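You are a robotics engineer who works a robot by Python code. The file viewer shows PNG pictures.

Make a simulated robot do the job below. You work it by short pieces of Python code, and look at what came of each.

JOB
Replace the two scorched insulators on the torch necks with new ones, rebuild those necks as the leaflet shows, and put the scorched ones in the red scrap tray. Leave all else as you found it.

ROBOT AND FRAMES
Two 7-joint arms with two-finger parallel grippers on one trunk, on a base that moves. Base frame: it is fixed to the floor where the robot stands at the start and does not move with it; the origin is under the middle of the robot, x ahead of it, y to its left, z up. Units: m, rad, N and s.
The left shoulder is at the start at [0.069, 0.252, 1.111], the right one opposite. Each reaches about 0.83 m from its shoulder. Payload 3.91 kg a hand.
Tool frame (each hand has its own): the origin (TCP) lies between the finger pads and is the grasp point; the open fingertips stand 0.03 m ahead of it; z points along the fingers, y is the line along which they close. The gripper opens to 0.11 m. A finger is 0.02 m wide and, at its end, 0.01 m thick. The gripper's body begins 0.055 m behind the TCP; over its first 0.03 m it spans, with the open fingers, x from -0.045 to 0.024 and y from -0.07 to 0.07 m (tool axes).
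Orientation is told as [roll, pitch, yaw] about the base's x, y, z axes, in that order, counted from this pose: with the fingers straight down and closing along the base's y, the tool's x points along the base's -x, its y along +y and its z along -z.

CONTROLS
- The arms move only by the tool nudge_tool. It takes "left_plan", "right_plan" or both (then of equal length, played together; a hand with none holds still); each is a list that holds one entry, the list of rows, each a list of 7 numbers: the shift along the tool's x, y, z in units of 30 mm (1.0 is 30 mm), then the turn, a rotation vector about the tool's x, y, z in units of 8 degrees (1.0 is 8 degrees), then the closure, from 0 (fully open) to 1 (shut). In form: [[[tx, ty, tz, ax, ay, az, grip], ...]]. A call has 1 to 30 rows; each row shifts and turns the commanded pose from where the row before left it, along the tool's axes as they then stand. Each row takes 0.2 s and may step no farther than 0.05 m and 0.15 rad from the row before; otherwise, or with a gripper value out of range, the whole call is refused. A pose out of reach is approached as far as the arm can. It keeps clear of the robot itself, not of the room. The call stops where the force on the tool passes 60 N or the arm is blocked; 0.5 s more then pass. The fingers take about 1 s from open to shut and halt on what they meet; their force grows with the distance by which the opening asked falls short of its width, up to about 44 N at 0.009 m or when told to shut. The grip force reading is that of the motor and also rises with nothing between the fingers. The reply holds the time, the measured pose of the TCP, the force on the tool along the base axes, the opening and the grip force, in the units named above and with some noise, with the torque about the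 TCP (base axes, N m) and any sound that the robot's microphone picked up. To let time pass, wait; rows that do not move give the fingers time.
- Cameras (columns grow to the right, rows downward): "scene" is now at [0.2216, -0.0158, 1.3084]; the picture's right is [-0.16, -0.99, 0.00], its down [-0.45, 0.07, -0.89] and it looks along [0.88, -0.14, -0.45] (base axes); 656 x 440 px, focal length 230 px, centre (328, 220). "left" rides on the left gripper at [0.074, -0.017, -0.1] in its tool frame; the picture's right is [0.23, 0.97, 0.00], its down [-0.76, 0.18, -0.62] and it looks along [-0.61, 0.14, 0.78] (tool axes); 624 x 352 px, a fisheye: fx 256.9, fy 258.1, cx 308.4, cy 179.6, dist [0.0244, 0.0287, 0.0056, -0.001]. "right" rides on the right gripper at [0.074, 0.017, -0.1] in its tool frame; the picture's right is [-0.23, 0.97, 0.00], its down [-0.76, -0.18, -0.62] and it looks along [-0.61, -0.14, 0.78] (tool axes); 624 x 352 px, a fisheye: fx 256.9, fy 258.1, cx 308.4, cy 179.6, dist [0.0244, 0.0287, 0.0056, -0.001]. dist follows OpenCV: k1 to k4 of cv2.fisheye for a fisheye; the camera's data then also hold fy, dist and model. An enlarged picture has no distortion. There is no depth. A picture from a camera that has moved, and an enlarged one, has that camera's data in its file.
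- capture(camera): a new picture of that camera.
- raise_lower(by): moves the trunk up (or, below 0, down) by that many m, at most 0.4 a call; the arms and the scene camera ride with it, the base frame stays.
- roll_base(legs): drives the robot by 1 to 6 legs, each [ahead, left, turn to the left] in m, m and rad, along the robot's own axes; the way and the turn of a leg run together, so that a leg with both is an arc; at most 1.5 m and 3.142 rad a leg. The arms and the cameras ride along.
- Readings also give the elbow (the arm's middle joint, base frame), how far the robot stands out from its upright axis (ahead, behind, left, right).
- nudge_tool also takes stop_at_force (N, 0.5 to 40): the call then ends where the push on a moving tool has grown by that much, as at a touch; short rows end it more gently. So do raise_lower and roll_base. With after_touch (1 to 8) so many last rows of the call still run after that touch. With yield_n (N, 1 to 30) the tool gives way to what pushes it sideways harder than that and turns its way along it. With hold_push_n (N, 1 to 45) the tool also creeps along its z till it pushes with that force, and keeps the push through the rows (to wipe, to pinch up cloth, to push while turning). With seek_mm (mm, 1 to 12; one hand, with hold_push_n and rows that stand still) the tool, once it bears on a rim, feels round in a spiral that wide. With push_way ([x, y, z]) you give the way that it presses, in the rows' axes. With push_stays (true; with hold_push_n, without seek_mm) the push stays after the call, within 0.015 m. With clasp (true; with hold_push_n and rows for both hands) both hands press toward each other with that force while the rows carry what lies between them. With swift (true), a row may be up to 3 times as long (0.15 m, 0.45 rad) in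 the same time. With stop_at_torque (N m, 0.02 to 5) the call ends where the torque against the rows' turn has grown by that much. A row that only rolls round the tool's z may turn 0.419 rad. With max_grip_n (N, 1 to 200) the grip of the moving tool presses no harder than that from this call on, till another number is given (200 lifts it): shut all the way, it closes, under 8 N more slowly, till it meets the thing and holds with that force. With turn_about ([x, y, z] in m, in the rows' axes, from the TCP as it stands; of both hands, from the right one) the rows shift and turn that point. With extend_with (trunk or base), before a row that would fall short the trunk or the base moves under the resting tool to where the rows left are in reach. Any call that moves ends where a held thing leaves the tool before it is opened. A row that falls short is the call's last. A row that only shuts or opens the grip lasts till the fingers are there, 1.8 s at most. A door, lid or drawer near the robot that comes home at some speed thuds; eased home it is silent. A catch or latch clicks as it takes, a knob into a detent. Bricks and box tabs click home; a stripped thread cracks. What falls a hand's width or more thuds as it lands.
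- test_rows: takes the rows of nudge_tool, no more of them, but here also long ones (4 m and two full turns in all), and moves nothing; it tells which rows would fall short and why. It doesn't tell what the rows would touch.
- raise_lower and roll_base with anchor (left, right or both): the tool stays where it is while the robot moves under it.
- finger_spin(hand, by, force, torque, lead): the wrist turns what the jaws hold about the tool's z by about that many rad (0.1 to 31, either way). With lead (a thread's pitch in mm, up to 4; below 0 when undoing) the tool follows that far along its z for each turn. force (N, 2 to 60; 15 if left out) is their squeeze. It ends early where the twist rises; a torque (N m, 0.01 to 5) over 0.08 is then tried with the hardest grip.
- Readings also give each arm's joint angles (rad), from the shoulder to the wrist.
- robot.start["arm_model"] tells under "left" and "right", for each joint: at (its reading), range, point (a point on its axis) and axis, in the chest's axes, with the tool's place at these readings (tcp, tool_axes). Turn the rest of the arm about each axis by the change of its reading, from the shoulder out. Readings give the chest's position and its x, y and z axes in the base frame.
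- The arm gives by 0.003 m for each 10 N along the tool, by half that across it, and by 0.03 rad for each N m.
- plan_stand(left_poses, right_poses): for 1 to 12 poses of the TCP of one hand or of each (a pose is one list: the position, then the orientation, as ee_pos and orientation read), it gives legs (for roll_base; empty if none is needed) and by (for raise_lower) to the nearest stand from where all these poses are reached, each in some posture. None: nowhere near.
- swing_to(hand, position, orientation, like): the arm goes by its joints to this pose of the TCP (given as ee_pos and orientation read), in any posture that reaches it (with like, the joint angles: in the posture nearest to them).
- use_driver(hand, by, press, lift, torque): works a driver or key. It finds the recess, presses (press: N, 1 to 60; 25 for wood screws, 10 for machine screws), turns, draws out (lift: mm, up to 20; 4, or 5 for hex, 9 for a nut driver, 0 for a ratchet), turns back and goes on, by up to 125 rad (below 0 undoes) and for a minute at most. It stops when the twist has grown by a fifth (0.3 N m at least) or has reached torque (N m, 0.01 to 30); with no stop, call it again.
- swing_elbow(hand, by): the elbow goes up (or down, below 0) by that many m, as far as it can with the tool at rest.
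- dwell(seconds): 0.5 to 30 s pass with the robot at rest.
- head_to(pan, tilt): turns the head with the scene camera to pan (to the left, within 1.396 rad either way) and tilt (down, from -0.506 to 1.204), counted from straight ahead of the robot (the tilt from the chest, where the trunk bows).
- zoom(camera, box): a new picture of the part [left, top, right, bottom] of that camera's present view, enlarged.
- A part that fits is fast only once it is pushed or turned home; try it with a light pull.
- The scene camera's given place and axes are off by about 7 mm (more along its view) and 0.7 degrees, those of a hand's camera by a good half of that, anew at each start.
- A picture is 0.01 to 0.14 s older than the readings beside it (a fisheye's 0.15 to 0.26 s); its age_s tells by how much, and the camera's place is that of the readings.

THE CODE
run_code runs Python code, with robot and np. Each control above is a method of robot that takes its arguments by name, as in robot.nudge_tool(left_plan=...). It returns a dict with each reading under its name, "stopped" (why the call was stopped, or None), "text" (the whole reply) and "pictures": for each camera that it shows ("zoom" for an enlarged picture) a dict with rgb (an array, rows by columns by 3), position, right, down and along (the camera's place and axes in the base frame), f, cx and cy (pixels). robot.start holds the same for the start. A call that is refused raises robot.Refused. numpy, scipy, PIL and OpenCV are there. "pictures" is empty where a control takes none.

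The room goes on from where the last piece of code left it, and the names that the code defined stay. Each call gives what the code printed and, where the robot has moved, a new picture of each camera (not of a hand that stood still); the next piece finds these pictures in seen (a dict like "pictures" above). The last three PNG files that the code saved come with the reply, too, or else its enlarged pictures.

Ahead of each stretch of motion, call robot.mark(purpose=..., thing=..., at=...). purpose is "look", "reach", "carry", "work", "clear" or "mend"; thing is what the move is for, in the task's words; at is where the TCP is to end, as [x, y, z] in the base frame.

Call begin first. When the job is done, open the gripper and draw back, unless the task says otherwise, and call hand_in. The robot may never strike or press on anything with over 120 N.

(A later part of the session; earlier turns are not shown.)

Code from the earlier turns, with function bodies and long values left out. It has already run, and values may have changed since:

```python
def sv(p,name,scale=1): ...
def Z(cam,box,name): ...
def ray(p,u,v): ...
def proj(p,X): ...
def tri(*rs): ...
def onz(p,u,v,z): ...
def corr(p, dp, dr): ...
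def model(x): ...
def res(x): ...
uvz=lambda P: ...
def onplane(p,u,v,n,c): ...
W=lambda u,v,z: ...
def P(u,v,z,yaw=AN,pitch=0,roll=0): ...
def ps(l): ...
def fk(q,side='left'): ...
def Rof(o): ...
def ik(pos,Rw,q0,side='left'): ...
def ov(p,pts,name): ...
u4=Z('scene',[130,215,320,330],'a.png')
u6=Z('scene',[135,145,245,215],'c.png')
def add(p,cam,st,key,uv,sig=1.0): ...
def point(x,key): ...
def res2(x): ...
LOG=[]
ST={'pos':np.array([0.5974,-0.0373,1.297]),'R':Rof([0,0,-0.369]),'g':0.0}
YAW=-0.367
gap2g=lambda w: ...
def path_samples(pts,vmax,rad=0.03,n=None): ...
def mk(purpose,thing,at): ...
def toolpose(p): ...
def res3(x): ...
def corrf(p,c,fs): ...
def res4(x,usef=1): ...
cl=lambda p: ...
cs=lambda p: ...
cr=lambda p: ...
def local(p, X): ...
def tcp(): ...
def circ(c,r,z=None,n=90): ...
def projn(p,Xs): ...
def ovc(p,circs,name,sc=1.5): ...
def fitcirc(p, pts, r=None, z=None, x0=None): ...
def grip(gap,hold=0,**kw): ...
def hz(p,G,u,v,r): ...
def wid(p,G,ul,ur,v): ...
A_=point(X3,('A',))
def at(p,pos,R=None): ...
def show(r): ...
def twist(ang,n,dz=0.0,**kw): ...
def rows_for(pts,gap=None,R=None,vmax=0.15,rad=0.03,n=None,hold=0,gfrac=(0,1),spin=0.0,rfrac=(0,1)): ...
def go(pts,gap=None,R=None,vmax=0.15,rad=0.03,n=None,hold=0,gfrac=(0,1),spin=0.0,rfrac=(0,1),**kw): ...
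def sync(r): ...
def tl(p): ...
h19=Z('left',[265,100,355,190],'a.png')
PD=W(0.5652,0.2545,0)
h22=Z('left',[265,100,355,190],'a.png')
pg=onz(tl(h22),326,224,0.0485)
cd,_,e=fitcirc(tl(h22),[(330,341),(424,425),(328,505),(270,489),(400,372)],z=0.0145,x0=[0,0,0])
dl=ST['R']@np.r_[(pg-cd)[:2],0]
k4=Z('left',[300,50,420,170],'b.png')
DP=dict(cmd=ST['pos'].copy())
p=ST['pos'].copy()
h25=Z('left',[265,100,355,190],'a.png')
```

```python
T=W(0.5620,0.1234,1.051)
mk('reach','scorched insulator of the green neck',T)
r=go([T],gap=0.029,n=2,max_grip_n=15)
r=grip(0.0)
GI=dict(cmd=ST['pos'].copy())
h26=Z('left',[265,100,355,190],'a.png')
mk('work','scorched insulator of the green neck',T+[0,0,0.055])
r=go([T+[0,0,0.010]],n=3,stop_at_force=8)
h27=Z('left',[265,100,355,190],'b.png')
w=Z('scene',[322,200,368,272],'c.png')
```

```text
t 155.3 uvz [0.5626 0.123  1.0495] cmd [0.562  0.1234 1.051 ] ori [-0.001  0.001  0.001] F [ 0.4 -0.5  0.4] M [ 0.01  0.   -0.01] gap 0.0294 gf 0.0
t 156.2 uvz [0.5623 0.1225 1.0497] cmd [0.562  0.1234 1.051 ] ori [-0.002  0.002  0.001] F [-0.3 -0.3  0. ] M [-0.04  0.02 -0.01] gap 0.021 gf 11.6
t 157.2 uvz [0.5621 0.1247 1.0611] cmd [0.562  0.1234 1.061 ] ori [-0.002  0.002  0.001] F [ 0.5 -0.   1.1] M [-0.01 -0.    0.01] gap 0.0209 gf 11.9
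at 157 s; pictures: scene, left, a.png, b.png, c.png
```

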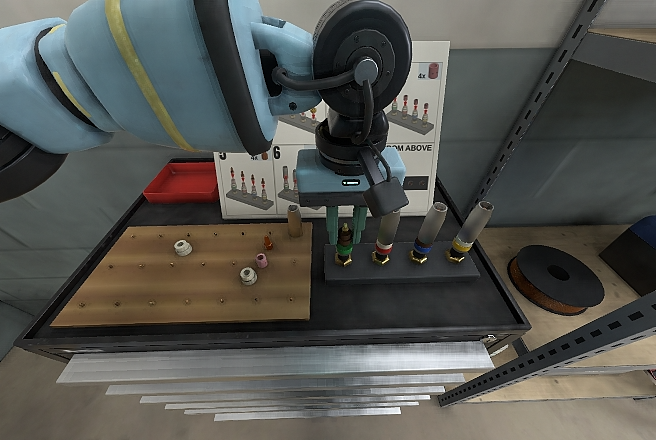

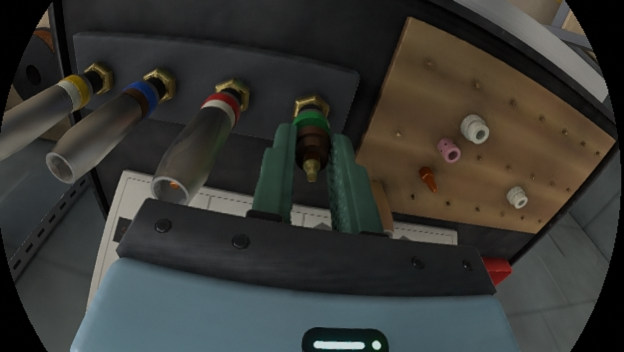

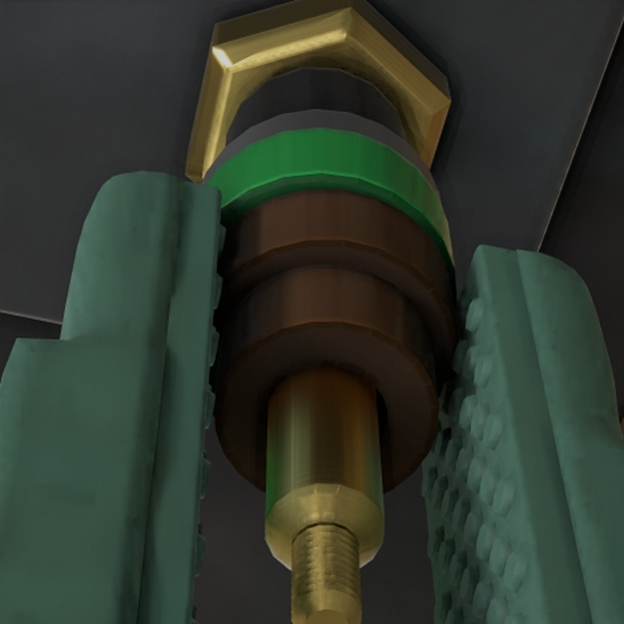

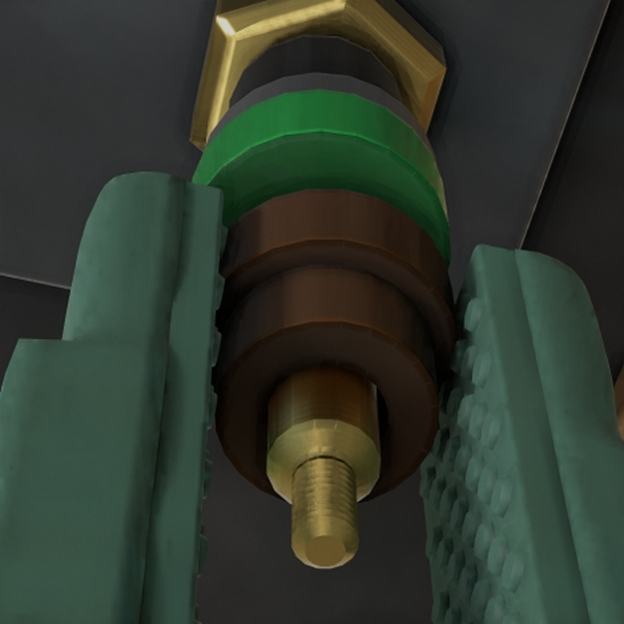

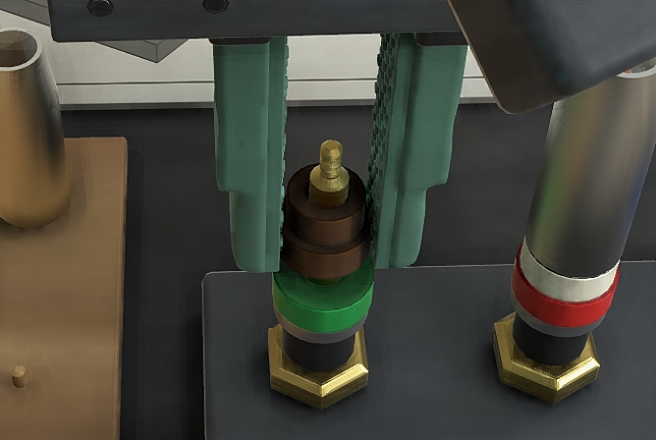

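```python
print('tray bottom',uvz(onz(cs(u6),80,351,0.960)),uvz(onz(cs(u6),470,345,0.960)))
for zz in (0.985,0.99):print([uvz(onz(cs(u6),*uv,zz)) for uv in ((36,287),(458,283),(185,113),(465,107))])
print('leaflet left edge',uvz(onz(cs(u4),314,31,0.962)))
TR1=W(0.795,0.475,0)
pts=[W(0.5620,0.1234,1.125),W(0.60,0.475,1.115),TR1+[0,0,1.075],TR1+[0,0,1.012]]
rows,_,_,_=rows_for(pts,rad=[0.02,0.12,0.04],vmax=0.18);print(len(rows),np.linalg.norm(np.array(rows)[:,:3],axis=1).max()*0.03)
print(robot.test_rows(left_plan=[rows])['text'])
S,_=path_samples([ST['pos']]+pts,0.18,[0.02,0.12,0.04]);print(np.array([uvz(s_) for s_ in S]).round(3))
```

```text
tray bottom [0.7369 0.5299 0.96  ] [0.7347 0.3895 0.96  ]
[array([0.7424, 0.5341, 0.985 ]), array([0.7389, 0.3861, 0.985 ]), array([0.8578, 0.5354, 0.985 ]), array([0.8579, 0.4213, 0.985 ])]
[array([0.7358, 0.5277, 0.99  ]), array([0.7323, 0.3822, 0.99  ]), array([0.8492, 0.5289, 0.99  ]), array([0.8493, 0.4168, 0.99  ])]
leaflet left edge [0.6797 0.3574 0.962 ]
27 0.034631591292300826
every row is in reach
[[0.562 0.123 1.064]
 [0.562 0.123 1.071]
 [0.562 0.123 1.082]
 [0.562 0.123 1.098]
 [0.562 0.126 1.117]
 [0.564 0.146 1.124]
 [0.567 0.171 1.124]
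 [0.57  0.199 1.123]
 [0.573 0.228 1.122]
 [0.577 0.26  1.121]
 [0.58  0.293 1.12 ]
 [0.584 0.326 1.119]
 [0.588 0.36  1.118]
 [0.594 0.394 1.117]
 [0.607 0.426 1.114]
 [0.629 0.452 1.109]
 [0.656 0.468 1.104]
 [0.687 0.474 1.097]
 [0.716 0.475 1.091]
 [0.743 0.475 1.086]
 [0.768 0.475 1.079]
 [0.786 0.475 1.066]
 [0.794 0.475 1.049]
 [0.795 0.475 1.033]
 [0.795 0.475 1.022]
 [0.795 0.475 1.014]
 [0.795 0.475 1.012]]
at 157 s; pictures: scene
```

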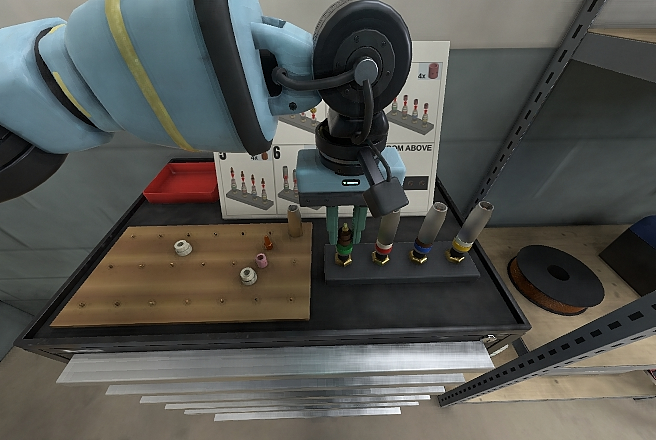

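```python
mk('carry','scorched insulator of the green neck',TR1+[0,0,0.997])
r=go(pts,rad=[0.02,0.12,0.04],vmax=0.18)
print(r['left_elbow'],r['left_joint angles'])
if not r['stopped'] and np.linalg.norm(np.array(r['left_ee_pos'])-ST['pos'])<0.008:
    r=go([TR1+[0,0,0.990]],n=6,stop_at_force=2.5)
```

```text
t 162.9 uvz [0.7957 0.476  1.0104] cmd [0.795 0.475 1.012] ori [-0.001  0.002  0.001] F [ 0.1 -0.8 -0.5] M [ 0.03 -0.05  0.01] gap 0.0209 gf 12.2
[0.6688, 0.3426, 1.1644] [2.217, 0.574, -1.604, 0.946, -1.494, 1.686, -2.765]
t 164.6 uvz [0.7963 0.4765 0.9939] cmd [0.795  0.475  0.9939] ori [-0.002  0.001  0.001] F [-0.7 -0.4 -0.5] M [-0.01 -0.03  0.02] gap 0.0209 gf 12.4
    ["stopped in row 6 (left hand): the force on the tool changed by as much as was asked; the commanded pose now lies on the row's line, as far along as the tool got"]
at 165 s; pictures: scene, left
```

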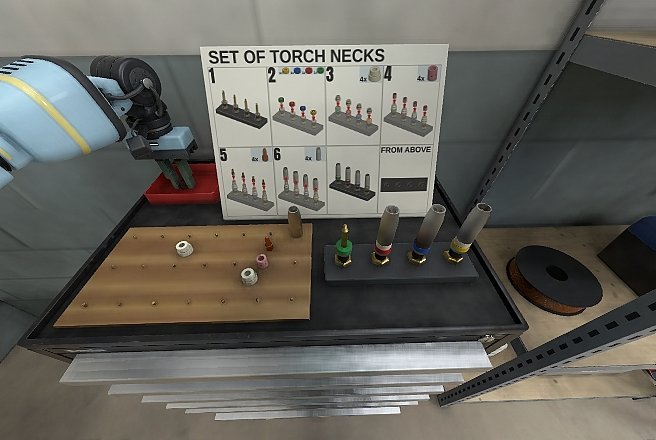

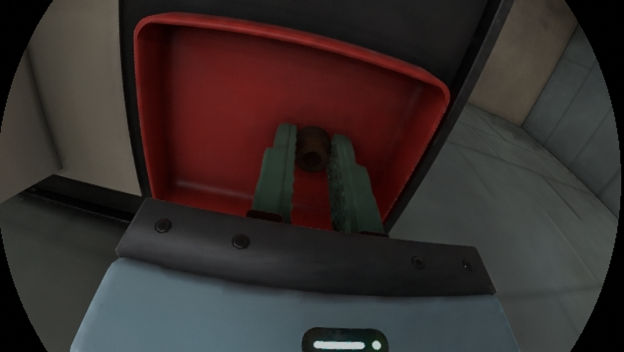

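```python
mk('clear','scorched insulator of the green neck',TR1+[0,0,1.06])
r=grip(0.035)
TA=W(0.5388,0.2720,0.9990)
mk('reach','new insulator',TA)
pts=[TR1+[0,0,1.075],W(0.63,0.475,1.08),TA+[0,0,0.07],TA+[0,0,0.028]]
r=go(pts,rad=[0.04,0.09,0.035],vmax=0.2,hold=1)
h28=Z('left',[265,80,355,170],'a.png')
w=Z('scene',[140,150,240,215],'b.png')
```

```text
t 165.2 uvz [0.7963 0.4765 0.9938] cmd [0.795  0.475  0.9939] ori [-0.002  0.001  0.001] F [ 0.1  0.1 -0.6] M [0.01 0.   0.  ] gap 0.0351 gf 0.1
t 169.1 uvz [0.5391 0.2725 1.026 ] cmd [0.5388 0.272  1.027 ] ori [-0.001  0.001  0.001] F [-0.6 -0.4 -0.8] M [ 0.01 -0.02 -0.03] gap 0.0351 gf 0.0
at 169 s; pictures: scene, left, a.png, b.png
```

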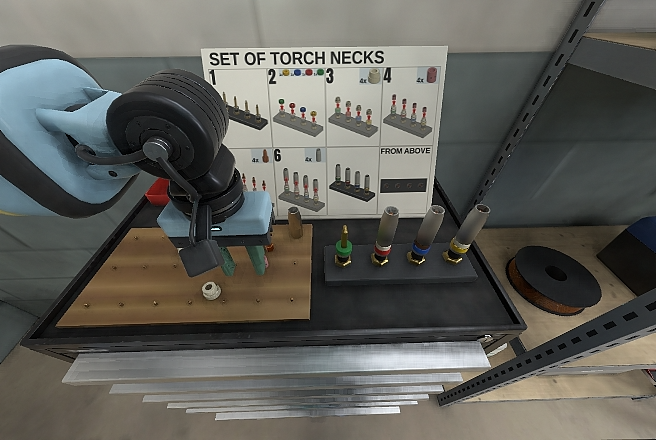

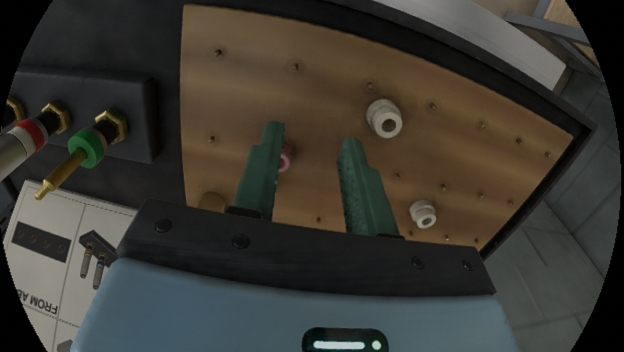

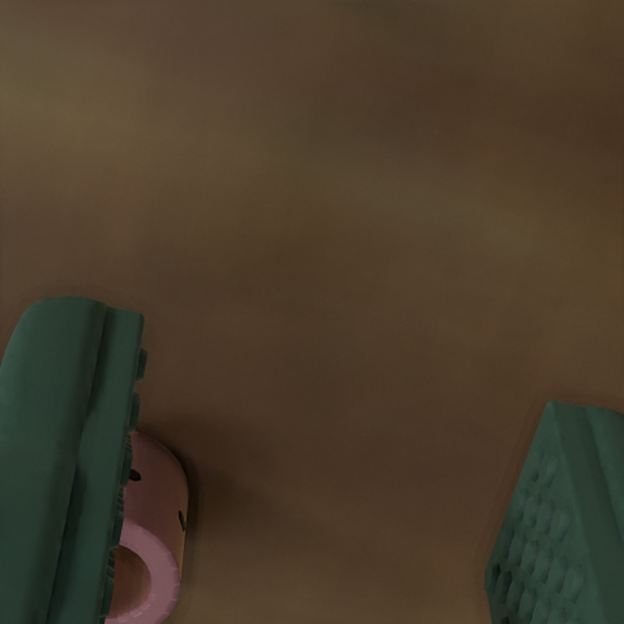

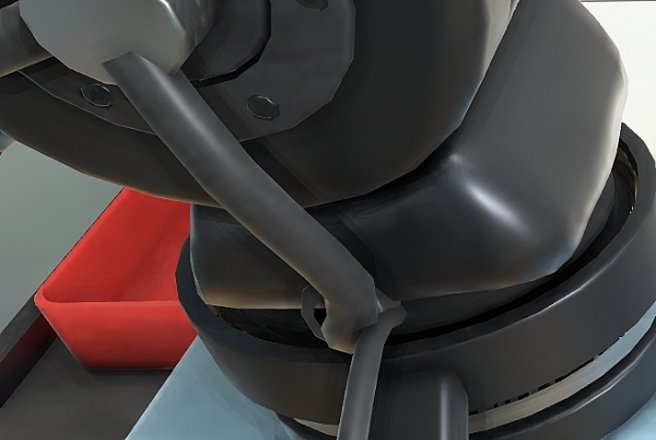

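```python
m1=Z('left',[345,80,425,160],'a.png')
m2=Z('scene',[170,250,270,320],'b.png')
m3=Z('left',[180,90,460,250],'c.png')
print(LOG[-1]['text'])
```

```text
time_s: 169.1
left_ee_pos: [0.6009, 0.0621, 1.026]
left_orientation: [-0.001, 0.001, -0.366]
left_wrist_force: [-0.7, -0.2, -0.8]
left_moment: [0.0, -0.02, -0.03]
left_finger_gap: 0.0351
left_grip_force: 0.0
left_joint angles: [2.304, 0.625, -1.532, 2.105, -1.309, 1.623, -1.648]
left_elbow: [0.6604, 0.3677, 1.1922]
right_ee_pos: [0.4139, -0.3684, 1.2672]
right_orientation: [-0.001, -0.001, -0.37]
right_wrist_force: [-0.3, 0.8, -0.5]
right_moment: [0.01, -0.01, 0.01]
right_finger_gap: 0.1102
right_grip_force: 0.1
right_joint angles: [0.382, 2.33, 0.627, 1.7, 2.41, -1.817, 0.532]
right_elbow: [0.1222, -0.3984, 1.3625]
left joints allow a turn about the tool's z of: [1.396, -4.887]
trunk travel left (down, up): [-0.384, 0.131]
robot x, y, heading: [0.1866, 0.0958, -0.367]
stands out: [0.447, 0.296, 0.485, 0.562]
chest position: [0.2315, 0.0766, 1.1311]
chest axes: [[0.8227, -0.3192, -0.4705], [0.3618, 0.9323, 0.0001], [0.4386, -0.1702, 0.8824]]
head pan, tilt: [-0.026, 0.792]
at 169 s; pictures: a.png, b.png, c.png
```

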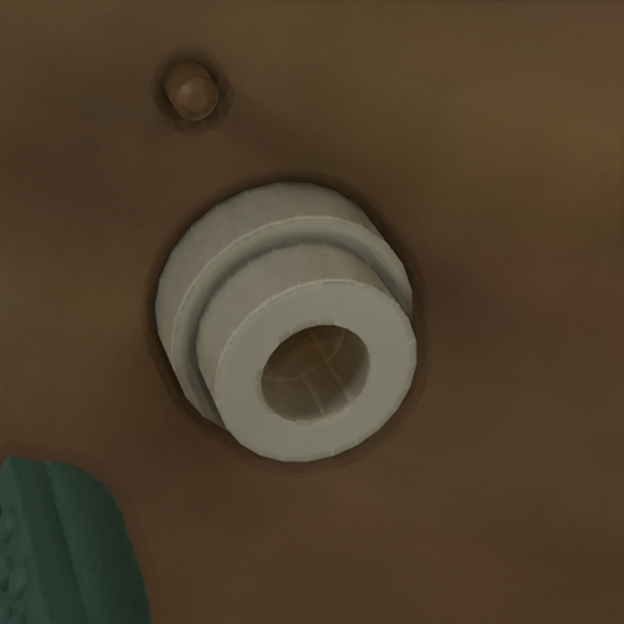

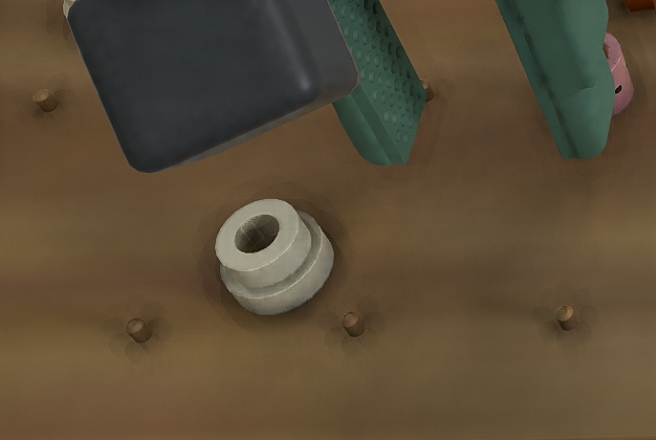

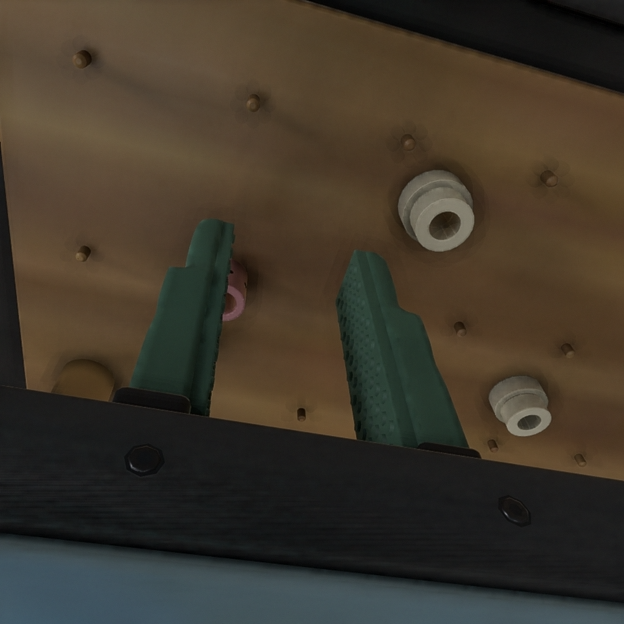

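```python
RT=Rof([-0.001,0.001,YAW+0.001])
q=at(m1,ST['pos'])
for z in (0.9832,0.9845):
    cA,rA,e=fitcirc(q,[(215,385),(416,355),(335,280),(300,461),(250,313),(385,420)],z=z,x0=A_);print('A',uvz(cA),rA,e)
print('peg',uvz(onz(q,197,98,0.9715)))
q=at(m3,ST['pos'])
for nm,uv in dict(p00=(81,60),p01=(254,104),p02=(409,144),p03=(551,180),p10=(82,255),p13=(462,330),p22=(301,416)).items():print(nm,uvz(onz(q,*uv,0.9715)))
print('B',uvz(onz(q,528,421,0.9832)))
```

```text
A [0.5216 0.3197 0.9832] 0.009249601366951354 7.544825644217878e-05
A [0.5211 0.3191 0.9845] 0.009167974611095808 7.478241004976911e-05
peg [0.5034 0.3029 0.9715]
p00 [0.5027 0.2032 0.9715]
p01 [0.5028 0.2531 0.9715]
p02 [0.5031 0.3025 0.9715]
p03 [0.5032 0.3521 0.9715]
p10 [0.567  0.2029 0.9715]
p13 [0.5673 0.3519 0.9715]
p22 [0.6316 0.3016 0.9715]
B [0.5996 0.3955 0.9832]
at 169 s; pictures: none, as the robot has not moved
```

```python
TA=W(0.5214,0.3205,0.9990)
mk('mend','new insulator',TA)
r=go([TA+[0,0,0.028],TA],rad=0.012,vmax=0.1,hold=1)
h29=Z('left',[265,100,355,190],'a.png')
```

```text
t 170.8 uvz [0.521  0.3209 0.9984] cmd [0.5214 0.3205 0.999 ] ori [-0.001  0.001  0.001] F [ 0.9 -0.3  0.3] M [ 0.04 -0.    0.  ] gap 0.0351 gf 0.1
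at 171 s; pictures: scene, left, a.png
```

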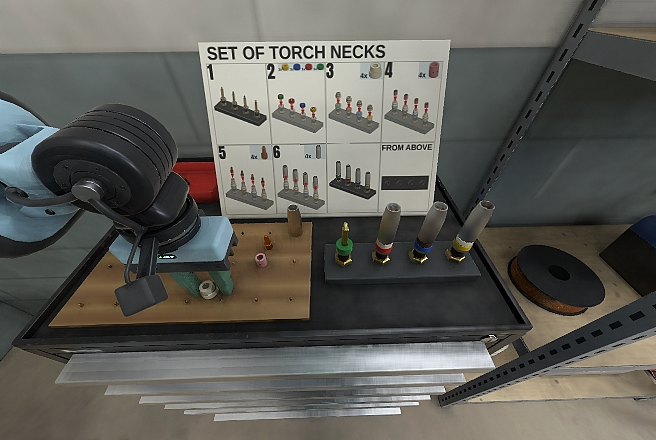

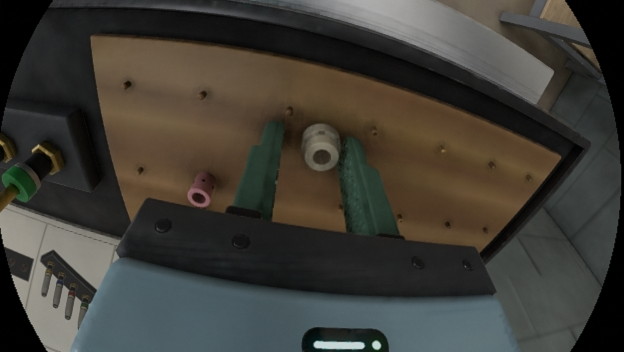

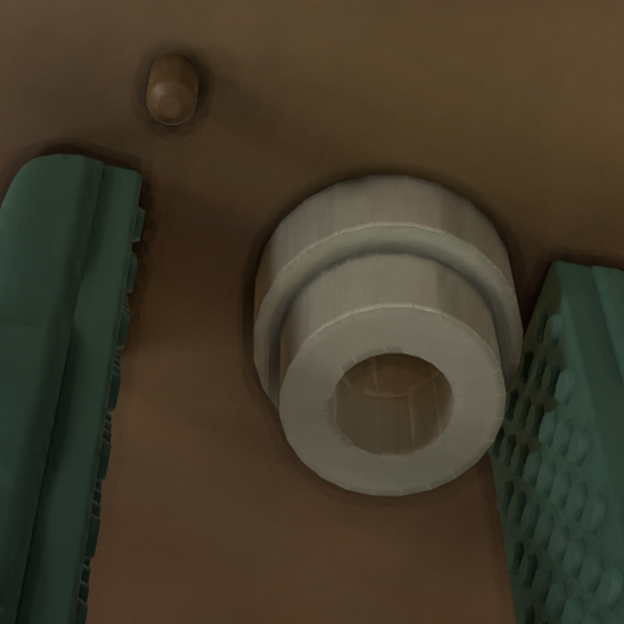

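```python
q=at(h29,ST['pos'])
ptsA=[(279,400),(505,398),(392,304),(390,495),(315,330),(470,468)]
cA,rA,e=fitcirc(q,ptsA,z=0.9832,x0=A_);print('A',uvz(cA),rA,e)
print('peg',uvz(onz(q,171,105,0.9715)))
print(fitcirc(tl(h29),ptsA,r=0.0094,x0=[0,0,0.015]))
h30=Z('left',[265,100,355,190],'a.png')
print(np.abs(h30['rgb'].astype(float)-h29['rgb']).mean())
```

```text
A [0.521  0.3259 0.9832] 0.009500048585326727 9.994448227873542e-05
peg [0.5046 0.3035 0.9715]
(array([0.0013, 0.0051, 0.0145]), 0.0094, np.float64(0.0001040088729719231))
0.8036097071553803
at 171 s; pictures: a.png
```

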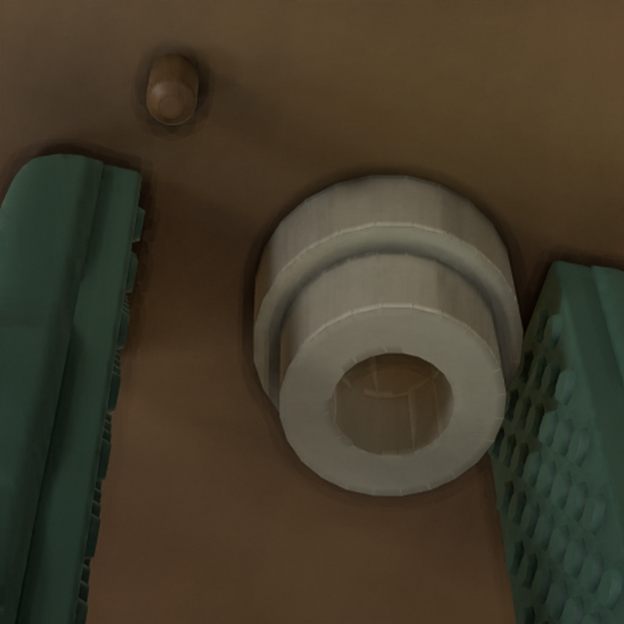

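```python
TA=W(0.5205,0.3254,0.9990)
mk('reach','new insulator',TA)
r=go([TA],gap=0.029,n=2,max_grip_n=15)
r=grip(0.0,hold=1)
h31=Z('left',[265,100,355,190],'a.png')
```

```text
t 171.6 uvz [0.5197 0.3257 0.9978] cmd [0.5205 0.3254 0.999 ] ori [-0.002  0.001  0.001] F [ 0.6 -1.3  1.5] M [-0.02 -0.01 -0.02] gap 0.0287 gf 0.1
t 173.4 uvz [0.5196 0.3258 0.9978] cmd [0.5205 0.3254 0.999 ] ori [-0.001  0.001  0.001] F [-0.8 -0.3  1. ] M [-0.02  0.05 -0.01] gap 0.0209 gf 13.1
at 173 s; pictures: scene, left, a.png
```

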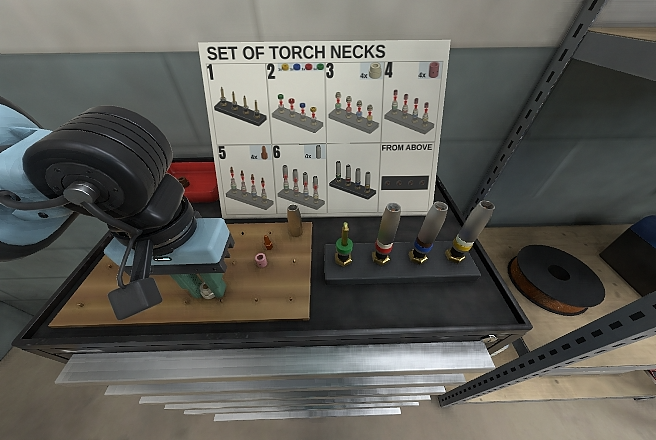

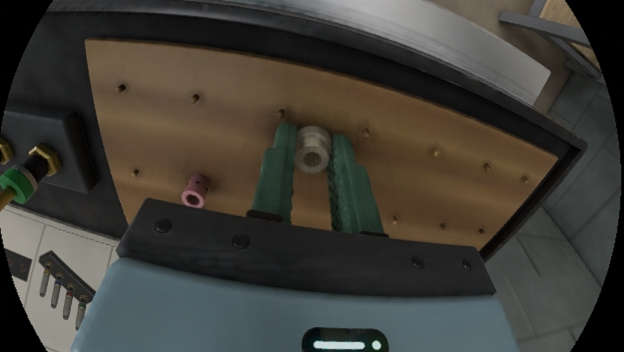

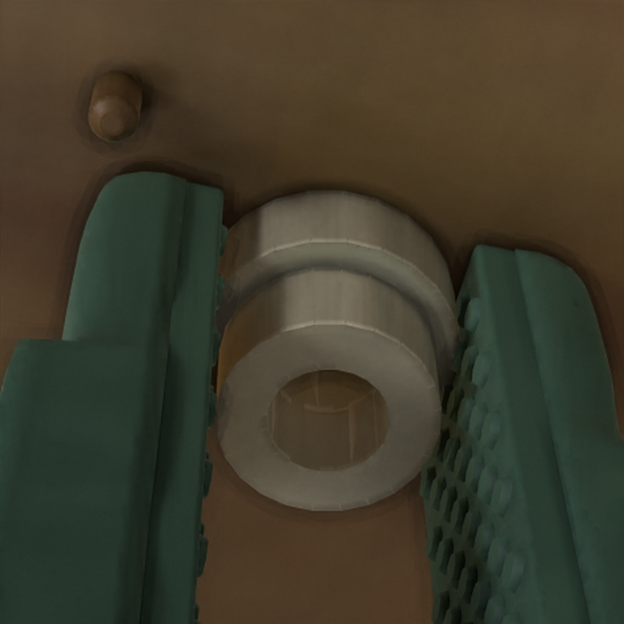

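```python
GC=W(0.5620,0.1232,0)
mk('carry','new insulator',GC+[0,0,1.051])
p=ST['pos'].copy();p[2]=1.118
r=go([p,GC+[0,0,1.118],GC+[0,0,1.102]],rad=[0.08,0.015],vmax=0.16,hold=2)
h32=Z('left',[265,70,355,160],'a.png')
w=Z('scene',[322,195,368,267],'b.png')
```

```text
t 176.9 uvz [0.5638 0.1229 1.1012] cmd [0.562  0.1232 1.102 ] ori [-0.001  0.001  0.001] F [-0.5 -0.5  0.8] M [ 0.04  0.03 -0.01] gap 0.0209 gf 13.2
at 177 s; pictures: scene, left, a.png, b.png
```

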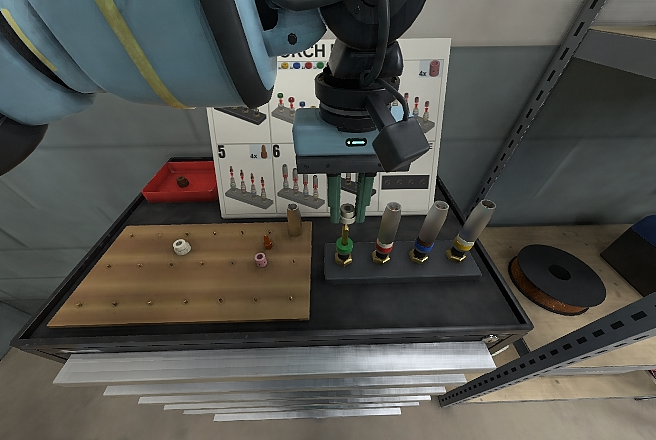

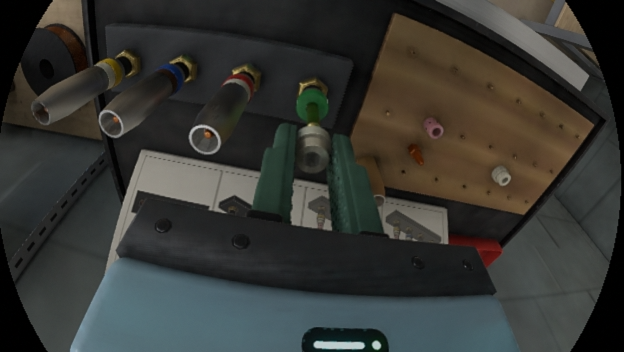

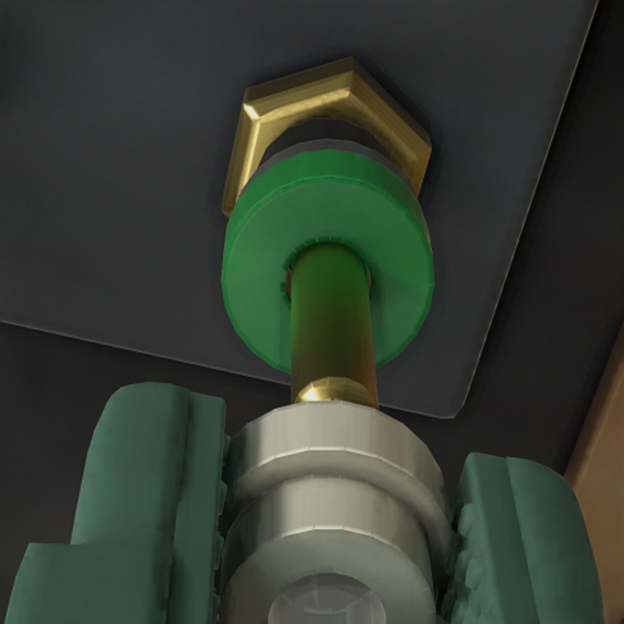

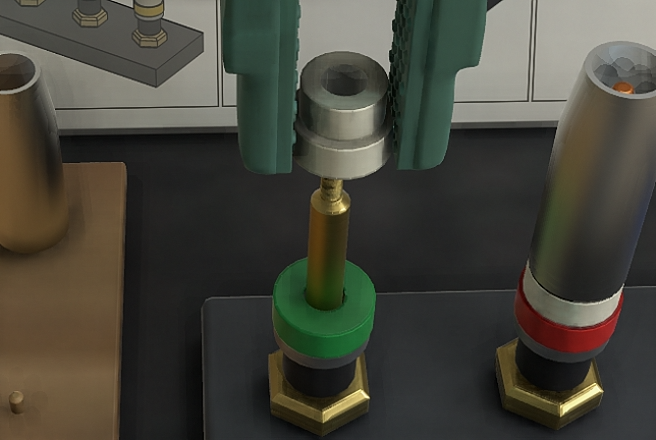

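```python
ci,ri,e=fitcirc(tl(h31),[(217,418),(441,415),(329,321),(329,511),(250,352),(408,483)],z=0.0150,x0=[0,0,0]);print('ins',ci,ri,e)
for z in (0.084,0.0853,0.0866):
    c,rr,e=fitcirc(tl(h32),[(221,275),(435,280),(328,177),(255,352),(402,352)],z=z,x0=[0,0,0]);print('ring',c,rr,e)
c,rr,e=fitcirc(tl(h32),[(221,275),(435,280),(328,177),(255,352),(402,352)],z=0.0848,x0=[0,0,0])
dl=ST['R']@np.r_[(c-ci)[:2],0];print(uvz(dl))
```

```text
ins [-0.0019  0.0006  0.015 ] 0.009409417839187171 0.0001670739649463522
ring [-0.0002  0.0014  0.084 ] 0.012606322515042553 0.00012034707648108517
ring [-0.0008  0.0016  0.0853] 0.0126937666372675 0.00012118206635630159
ring [-0.0013  0.0017  0.0866] 0.012781210765587322 0.00012201711244511255
[-0.0013  0.0009 -0.    ]
at 177 s; pictures: none, as the robot has not moved
```

```python
GC=W(0.5610,0.1237,0)
mk('carry','new insulator',GC+[0,0,1.05])
r=go([GC+[0,0,1.096],GC+[0,0,1.044]],rad=0.003,n=10,stop_at_force=5)
if r['stopped']: ST['pos']=GC+[0,0,r['left_ee_pos'][2]]
h33=Z('left',[265,100,355,190],'a.png')
w=Z('scene',[322,200,368,272],'b.png')
```

```text
t 178.7 uvz [0.5617 0.1238 1.0833] cmd [0.5617 0.1238 1.0833] ori [-0.001  0.001  0.001] F [ 0.3 -0.7  0.4] M [-0.01  0.05 -0.04] gap 0.0209 gf 13.5
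    ["stopped in row 5 (left hand): the force on the tool changed by as much as was asked; the commanded pose now lies on the row's line, as far along as the tool got"]
at 179 s; pictures: scene, left, a.png, b.png
```

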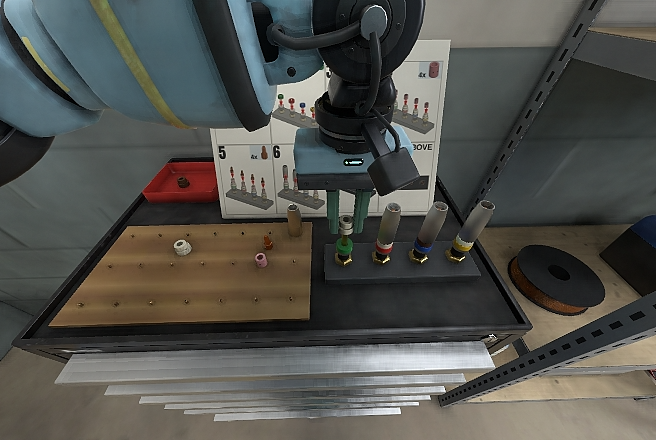

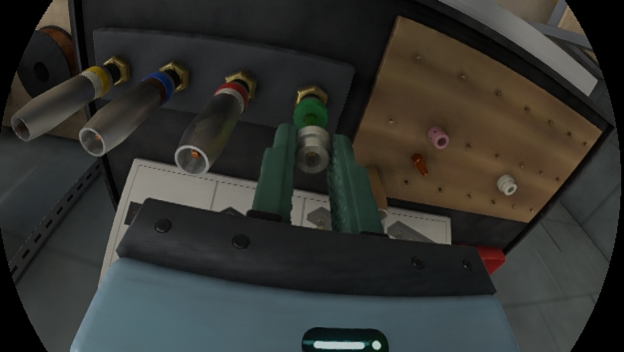

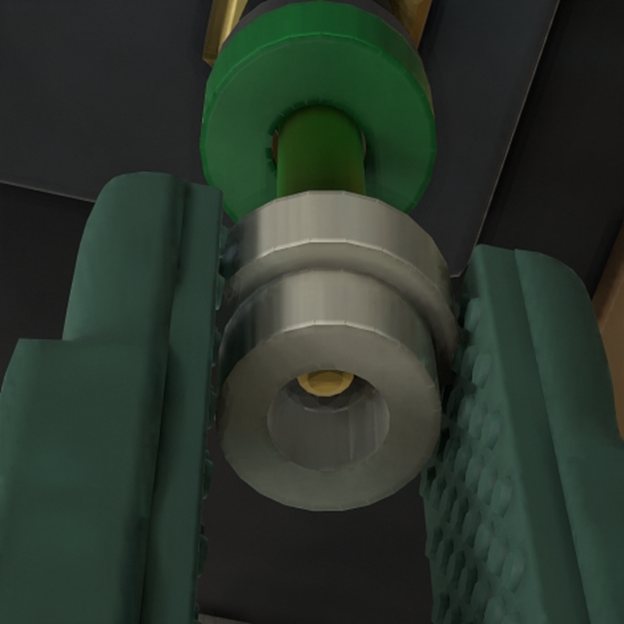

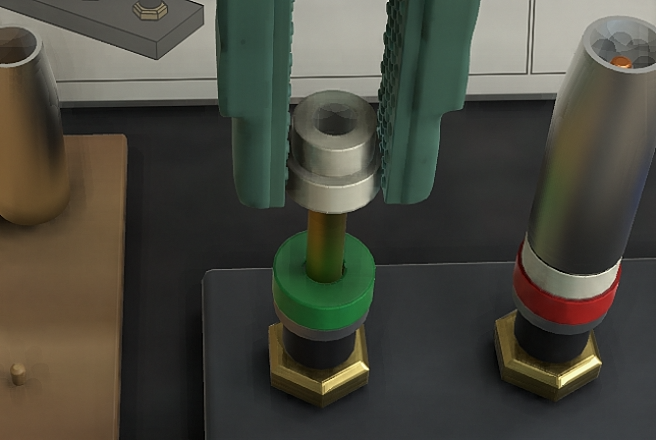

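```python
ci,ri,e=fitcirc(tl(h33),[(217,418),(441,415),(329,323),(329,511),(250,353),(408,483)],z=0.0150,x0=[0,0,0]);print('ins',ci,ri,e)
for z in (0.066,0.067,0.068):
    c,rr,e=fitcirc(tl(h33),[(200,140),(436,145),(319,31),(232,218),(411,212)],z=z,x0=[0,0,0]);print('ring',c,rr,e)
# stem silhouette, both edges
q=tl(h33)
for z in (0.06,0.05):
  print(z,onz(q,278,170,z),onz(q,365,170,z))
for z in (0.021,0.0223,0.0235):print('stud',onz(q,326,375,z))
print(fitcirc(tl(h27),[(305,549),(345,549),(325,534),(325,566)],z=0.0,x0=[0,0,0]))
hz_=Z('left',[295,135,330,170],'a.png')
```

```text
ins [-0.002   0.0006  0.015 ] 0.009369106198730263 0.00010208548485569728
ring [-0.0016  0.0003  0.066 ] 0.01262804408297806 0.00013177642862701594
ring [-0.0021  0.0004  0.067 ] 0.012702583820754064 0.00013255417325675617
ring [-0.0026  0.0005  0.068 ] 0.012777123563668606 0.0001333318904565492
0.06 [-0.0024 -0.004   0.06  ] [-0.0003  0.0048  0.06  ]
0.05 [ 0.0024 -0.005   0.05  ] [0.0044 0.0032 0.05  ]
stud [-0.0013  0.0003  0.021 ]
stud [-0.0022  0.0005  0.0223]
stud [-0.0029  0.0007  0.0235]
(array([-0.0038,  0.0005,  0.    ]), np.float64(0.001564061000487275), np.float64(1.8479583386057626e-05))
at 179 s; pictures: a.png
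```

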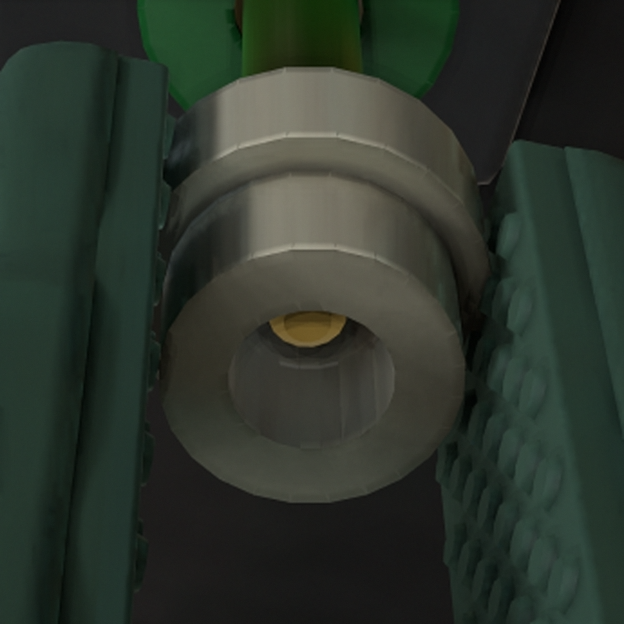

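```python
r=go([GC+[0,0,1.044]],n=8,stop_at_force=7)
h34=Z('left',[265,100,355,190],'a.png')
w=Z('scene',[322,200,368,272],'b.png')
```

```text
t 181.3 uvz [0.562  0.1236 1.0493] cmd [0.561  0.1237 1.0493] ori [-0.002  0.001  0.001] F [ 0.2 -2.2  1.2] M [-0.03 -0.   -0.02] gap 0.0209 gf 13.0
    ["stopped in row 8 (left hand): the force on the tool changed by as much as was asked; the commanded pose now lies on the row's line, as far along as the tool got"]
at 181 s; pictures: scene, left, a.png, b.png
```

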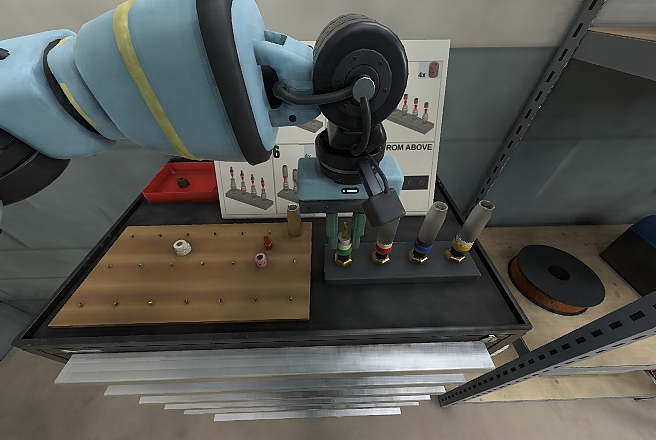

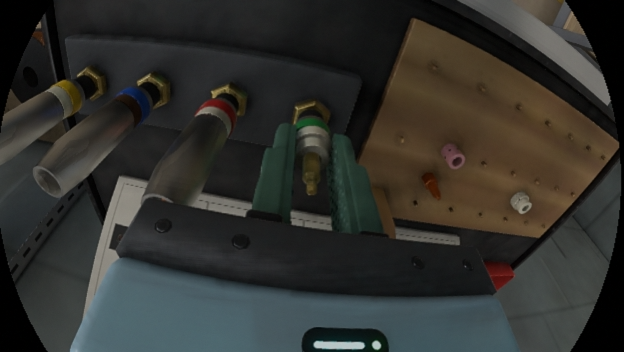

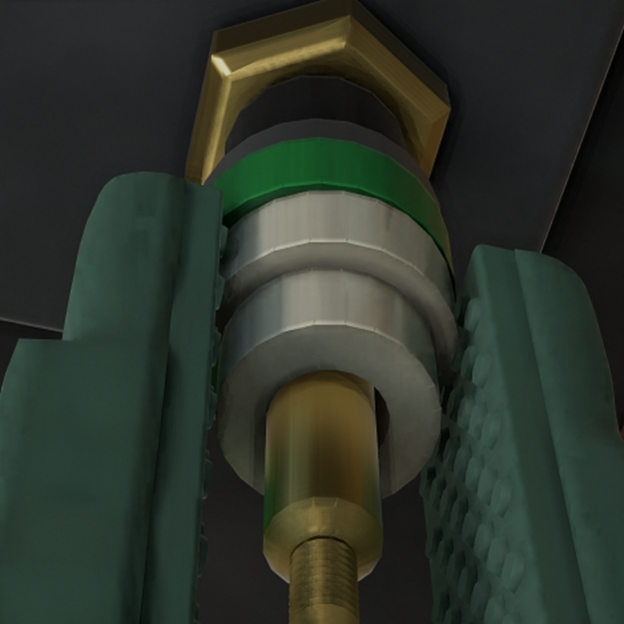

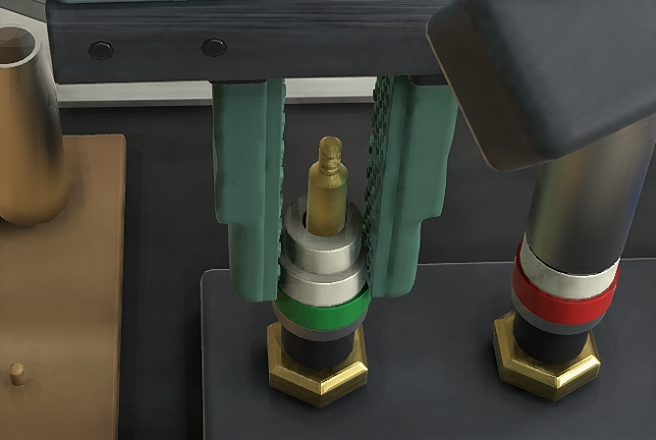

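```python
mk('clear','new insulator',GC+[0,0,1.11])
r=grip(0.033)
T=DP['cmd']+W(0.0006,0,0.0003)
mk('reach','diffuser of the green neck',T)
p=T.copy();p[2]=1.112
r=go([GC+[0,0,1.112],p,T+[0,0,0.026]],rad=[0.018,0.05],gap=0.028,gfrac=(0.3,0.7),vmax=0.16)
h35=Z('left',[265,80,355,170],'a.png')
w=Z('scene',[225,200,375,300],'b.png')
```

```text
t 181.8 uvz [0.5624 0.1256 1.0489] cmd [0.561  0.1237 1.0493] ori [-0.002  0.001  0.001] F [ 0.2  0.1 -0.1] M [0.02 0.01 0.02] gap 0.0331 gf 0.1
t 184.7 uvz [0.5654 0.2539 1.0245] cmd [0.5652 0.2548 1.0252] ori [-0.001  0.001 -0.002] F [0.2 0.2 0.2] M [-0.01 -0.01 -0.01] gap 0.03 gf 0.1
at 185 s; pictures: scene, left, a.png, b.png
```

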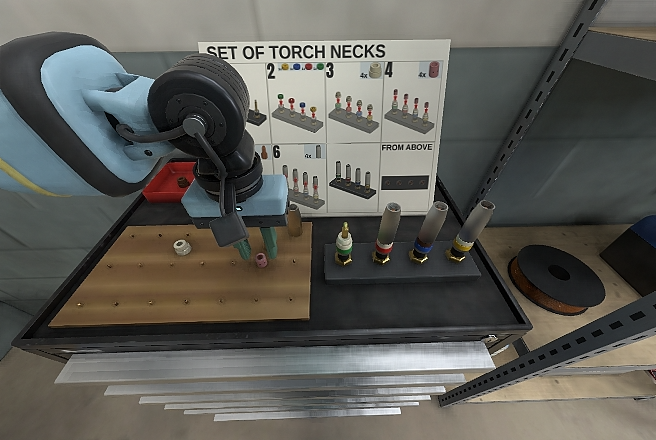

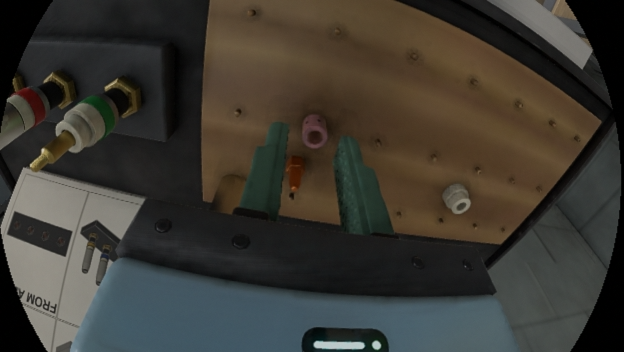

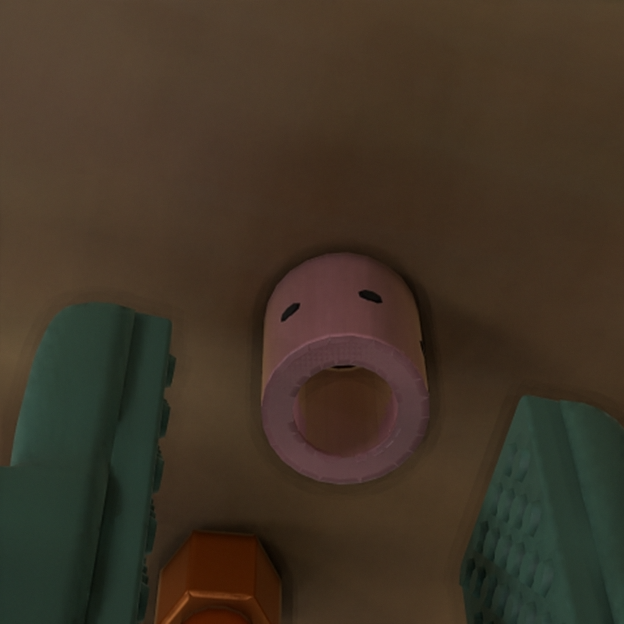

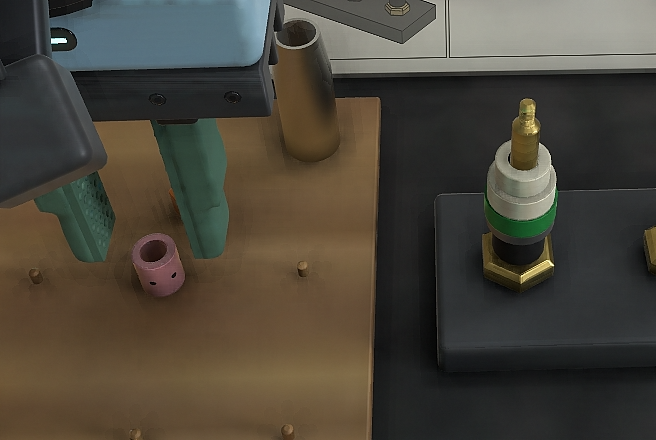

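```python
c,rr,e=fitcirc(tl(h35),[(261,410),(429,408),(345,334),(345,484)],z=0.0405,x0=[0,0,0]);print(c,rr,e)
TGT=np.array([-0.0018,0.0005])
dl=ST['R']@np.r_[c[:2]-TGT,0];print(uvz(dl))
T=ST['pos']+np.clip(dl,-0.003,0.003);T[2]=0.9995
mk('reach','diffuser of the green neck',T)
r=go([T],gap=0.024,vmax=0.08,max_grip_n=15)
r=grip(0.0,hold=1)
h36=Z('left',[265,100,355,190],'a.png')
```

```text
[-0.0018  0.0027  0.0405] 0.008179995487659844 4.865259046977176e-05
[-0.      0.0022  0.    ]
t 185.8 uvz [0.5664 0.2557 0.9992] cmd [0.5652 0.2569 0.9995] ori [-0.001  0.001 -0.002] F [ 0.2 -0.2 -0.1] M [0.   0.   0.02] gap 0.0239 gf 0.0
t 186.9 uvz [0.5666 0.2559 0.9992] cmd [0.5652 0.2569 0.9995] ori [-0.001  0.001 -0.002] F [-0.5  0.9 -0.3] M [-0.01 -0.03  0.03] gap 0.0143 gf 13.3
at 187 s; pictures: scene, left, a.png
```

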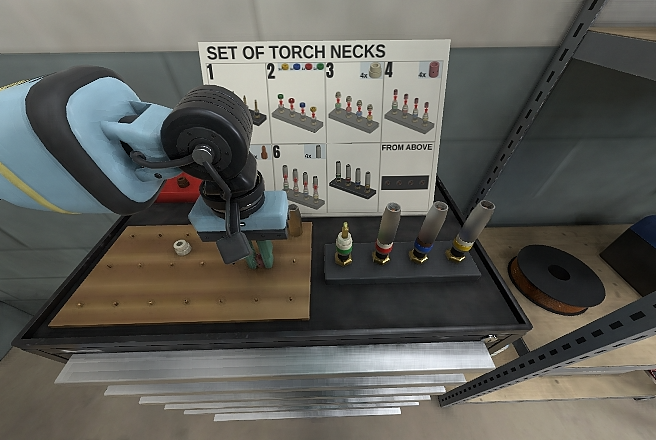

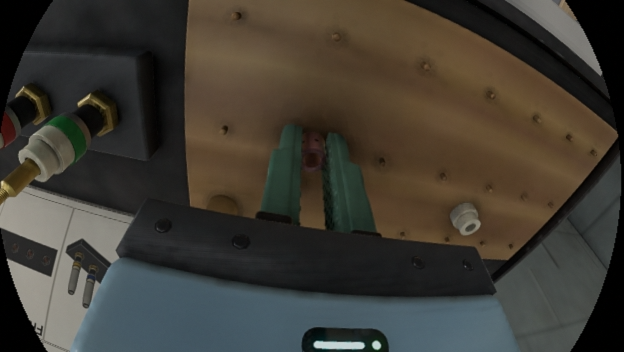

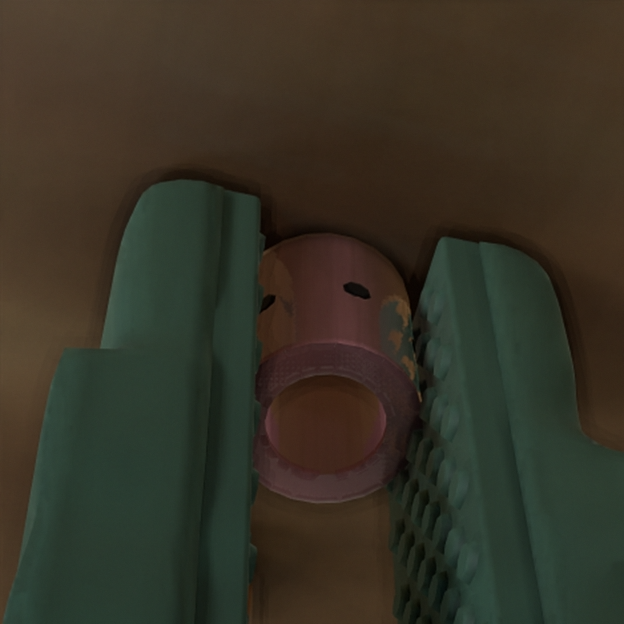

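```python
GC=W(0.5612,0.1232,0)
mk('carry','diffuser of the green neck',GC+[0,0,1.067])
p=ST['pos'].copy();p[2]=1.118
r=go([p,GC+[0,0,1.118],GC+[0,0,1.099]],rad=[0.06,0.015],vmax=0.16,hold=2)
h37=Z('left',[265,85,355,175],'a.png')
w=Z('scene',[322,195,368,267],'b.png')
```

```text
t 189.8 uvz [0.5628 0.1232 1.098 ] cmd [0.5612 0.1232 1.099 ] ori [-0.001  0.001 -0.002] F [0.7 0.4 0.8] M [ 0.   -0.01  0.01] gap 0.0143 gf 12.5
at 190 s; pictures: scene, left, a.png, b.png
```

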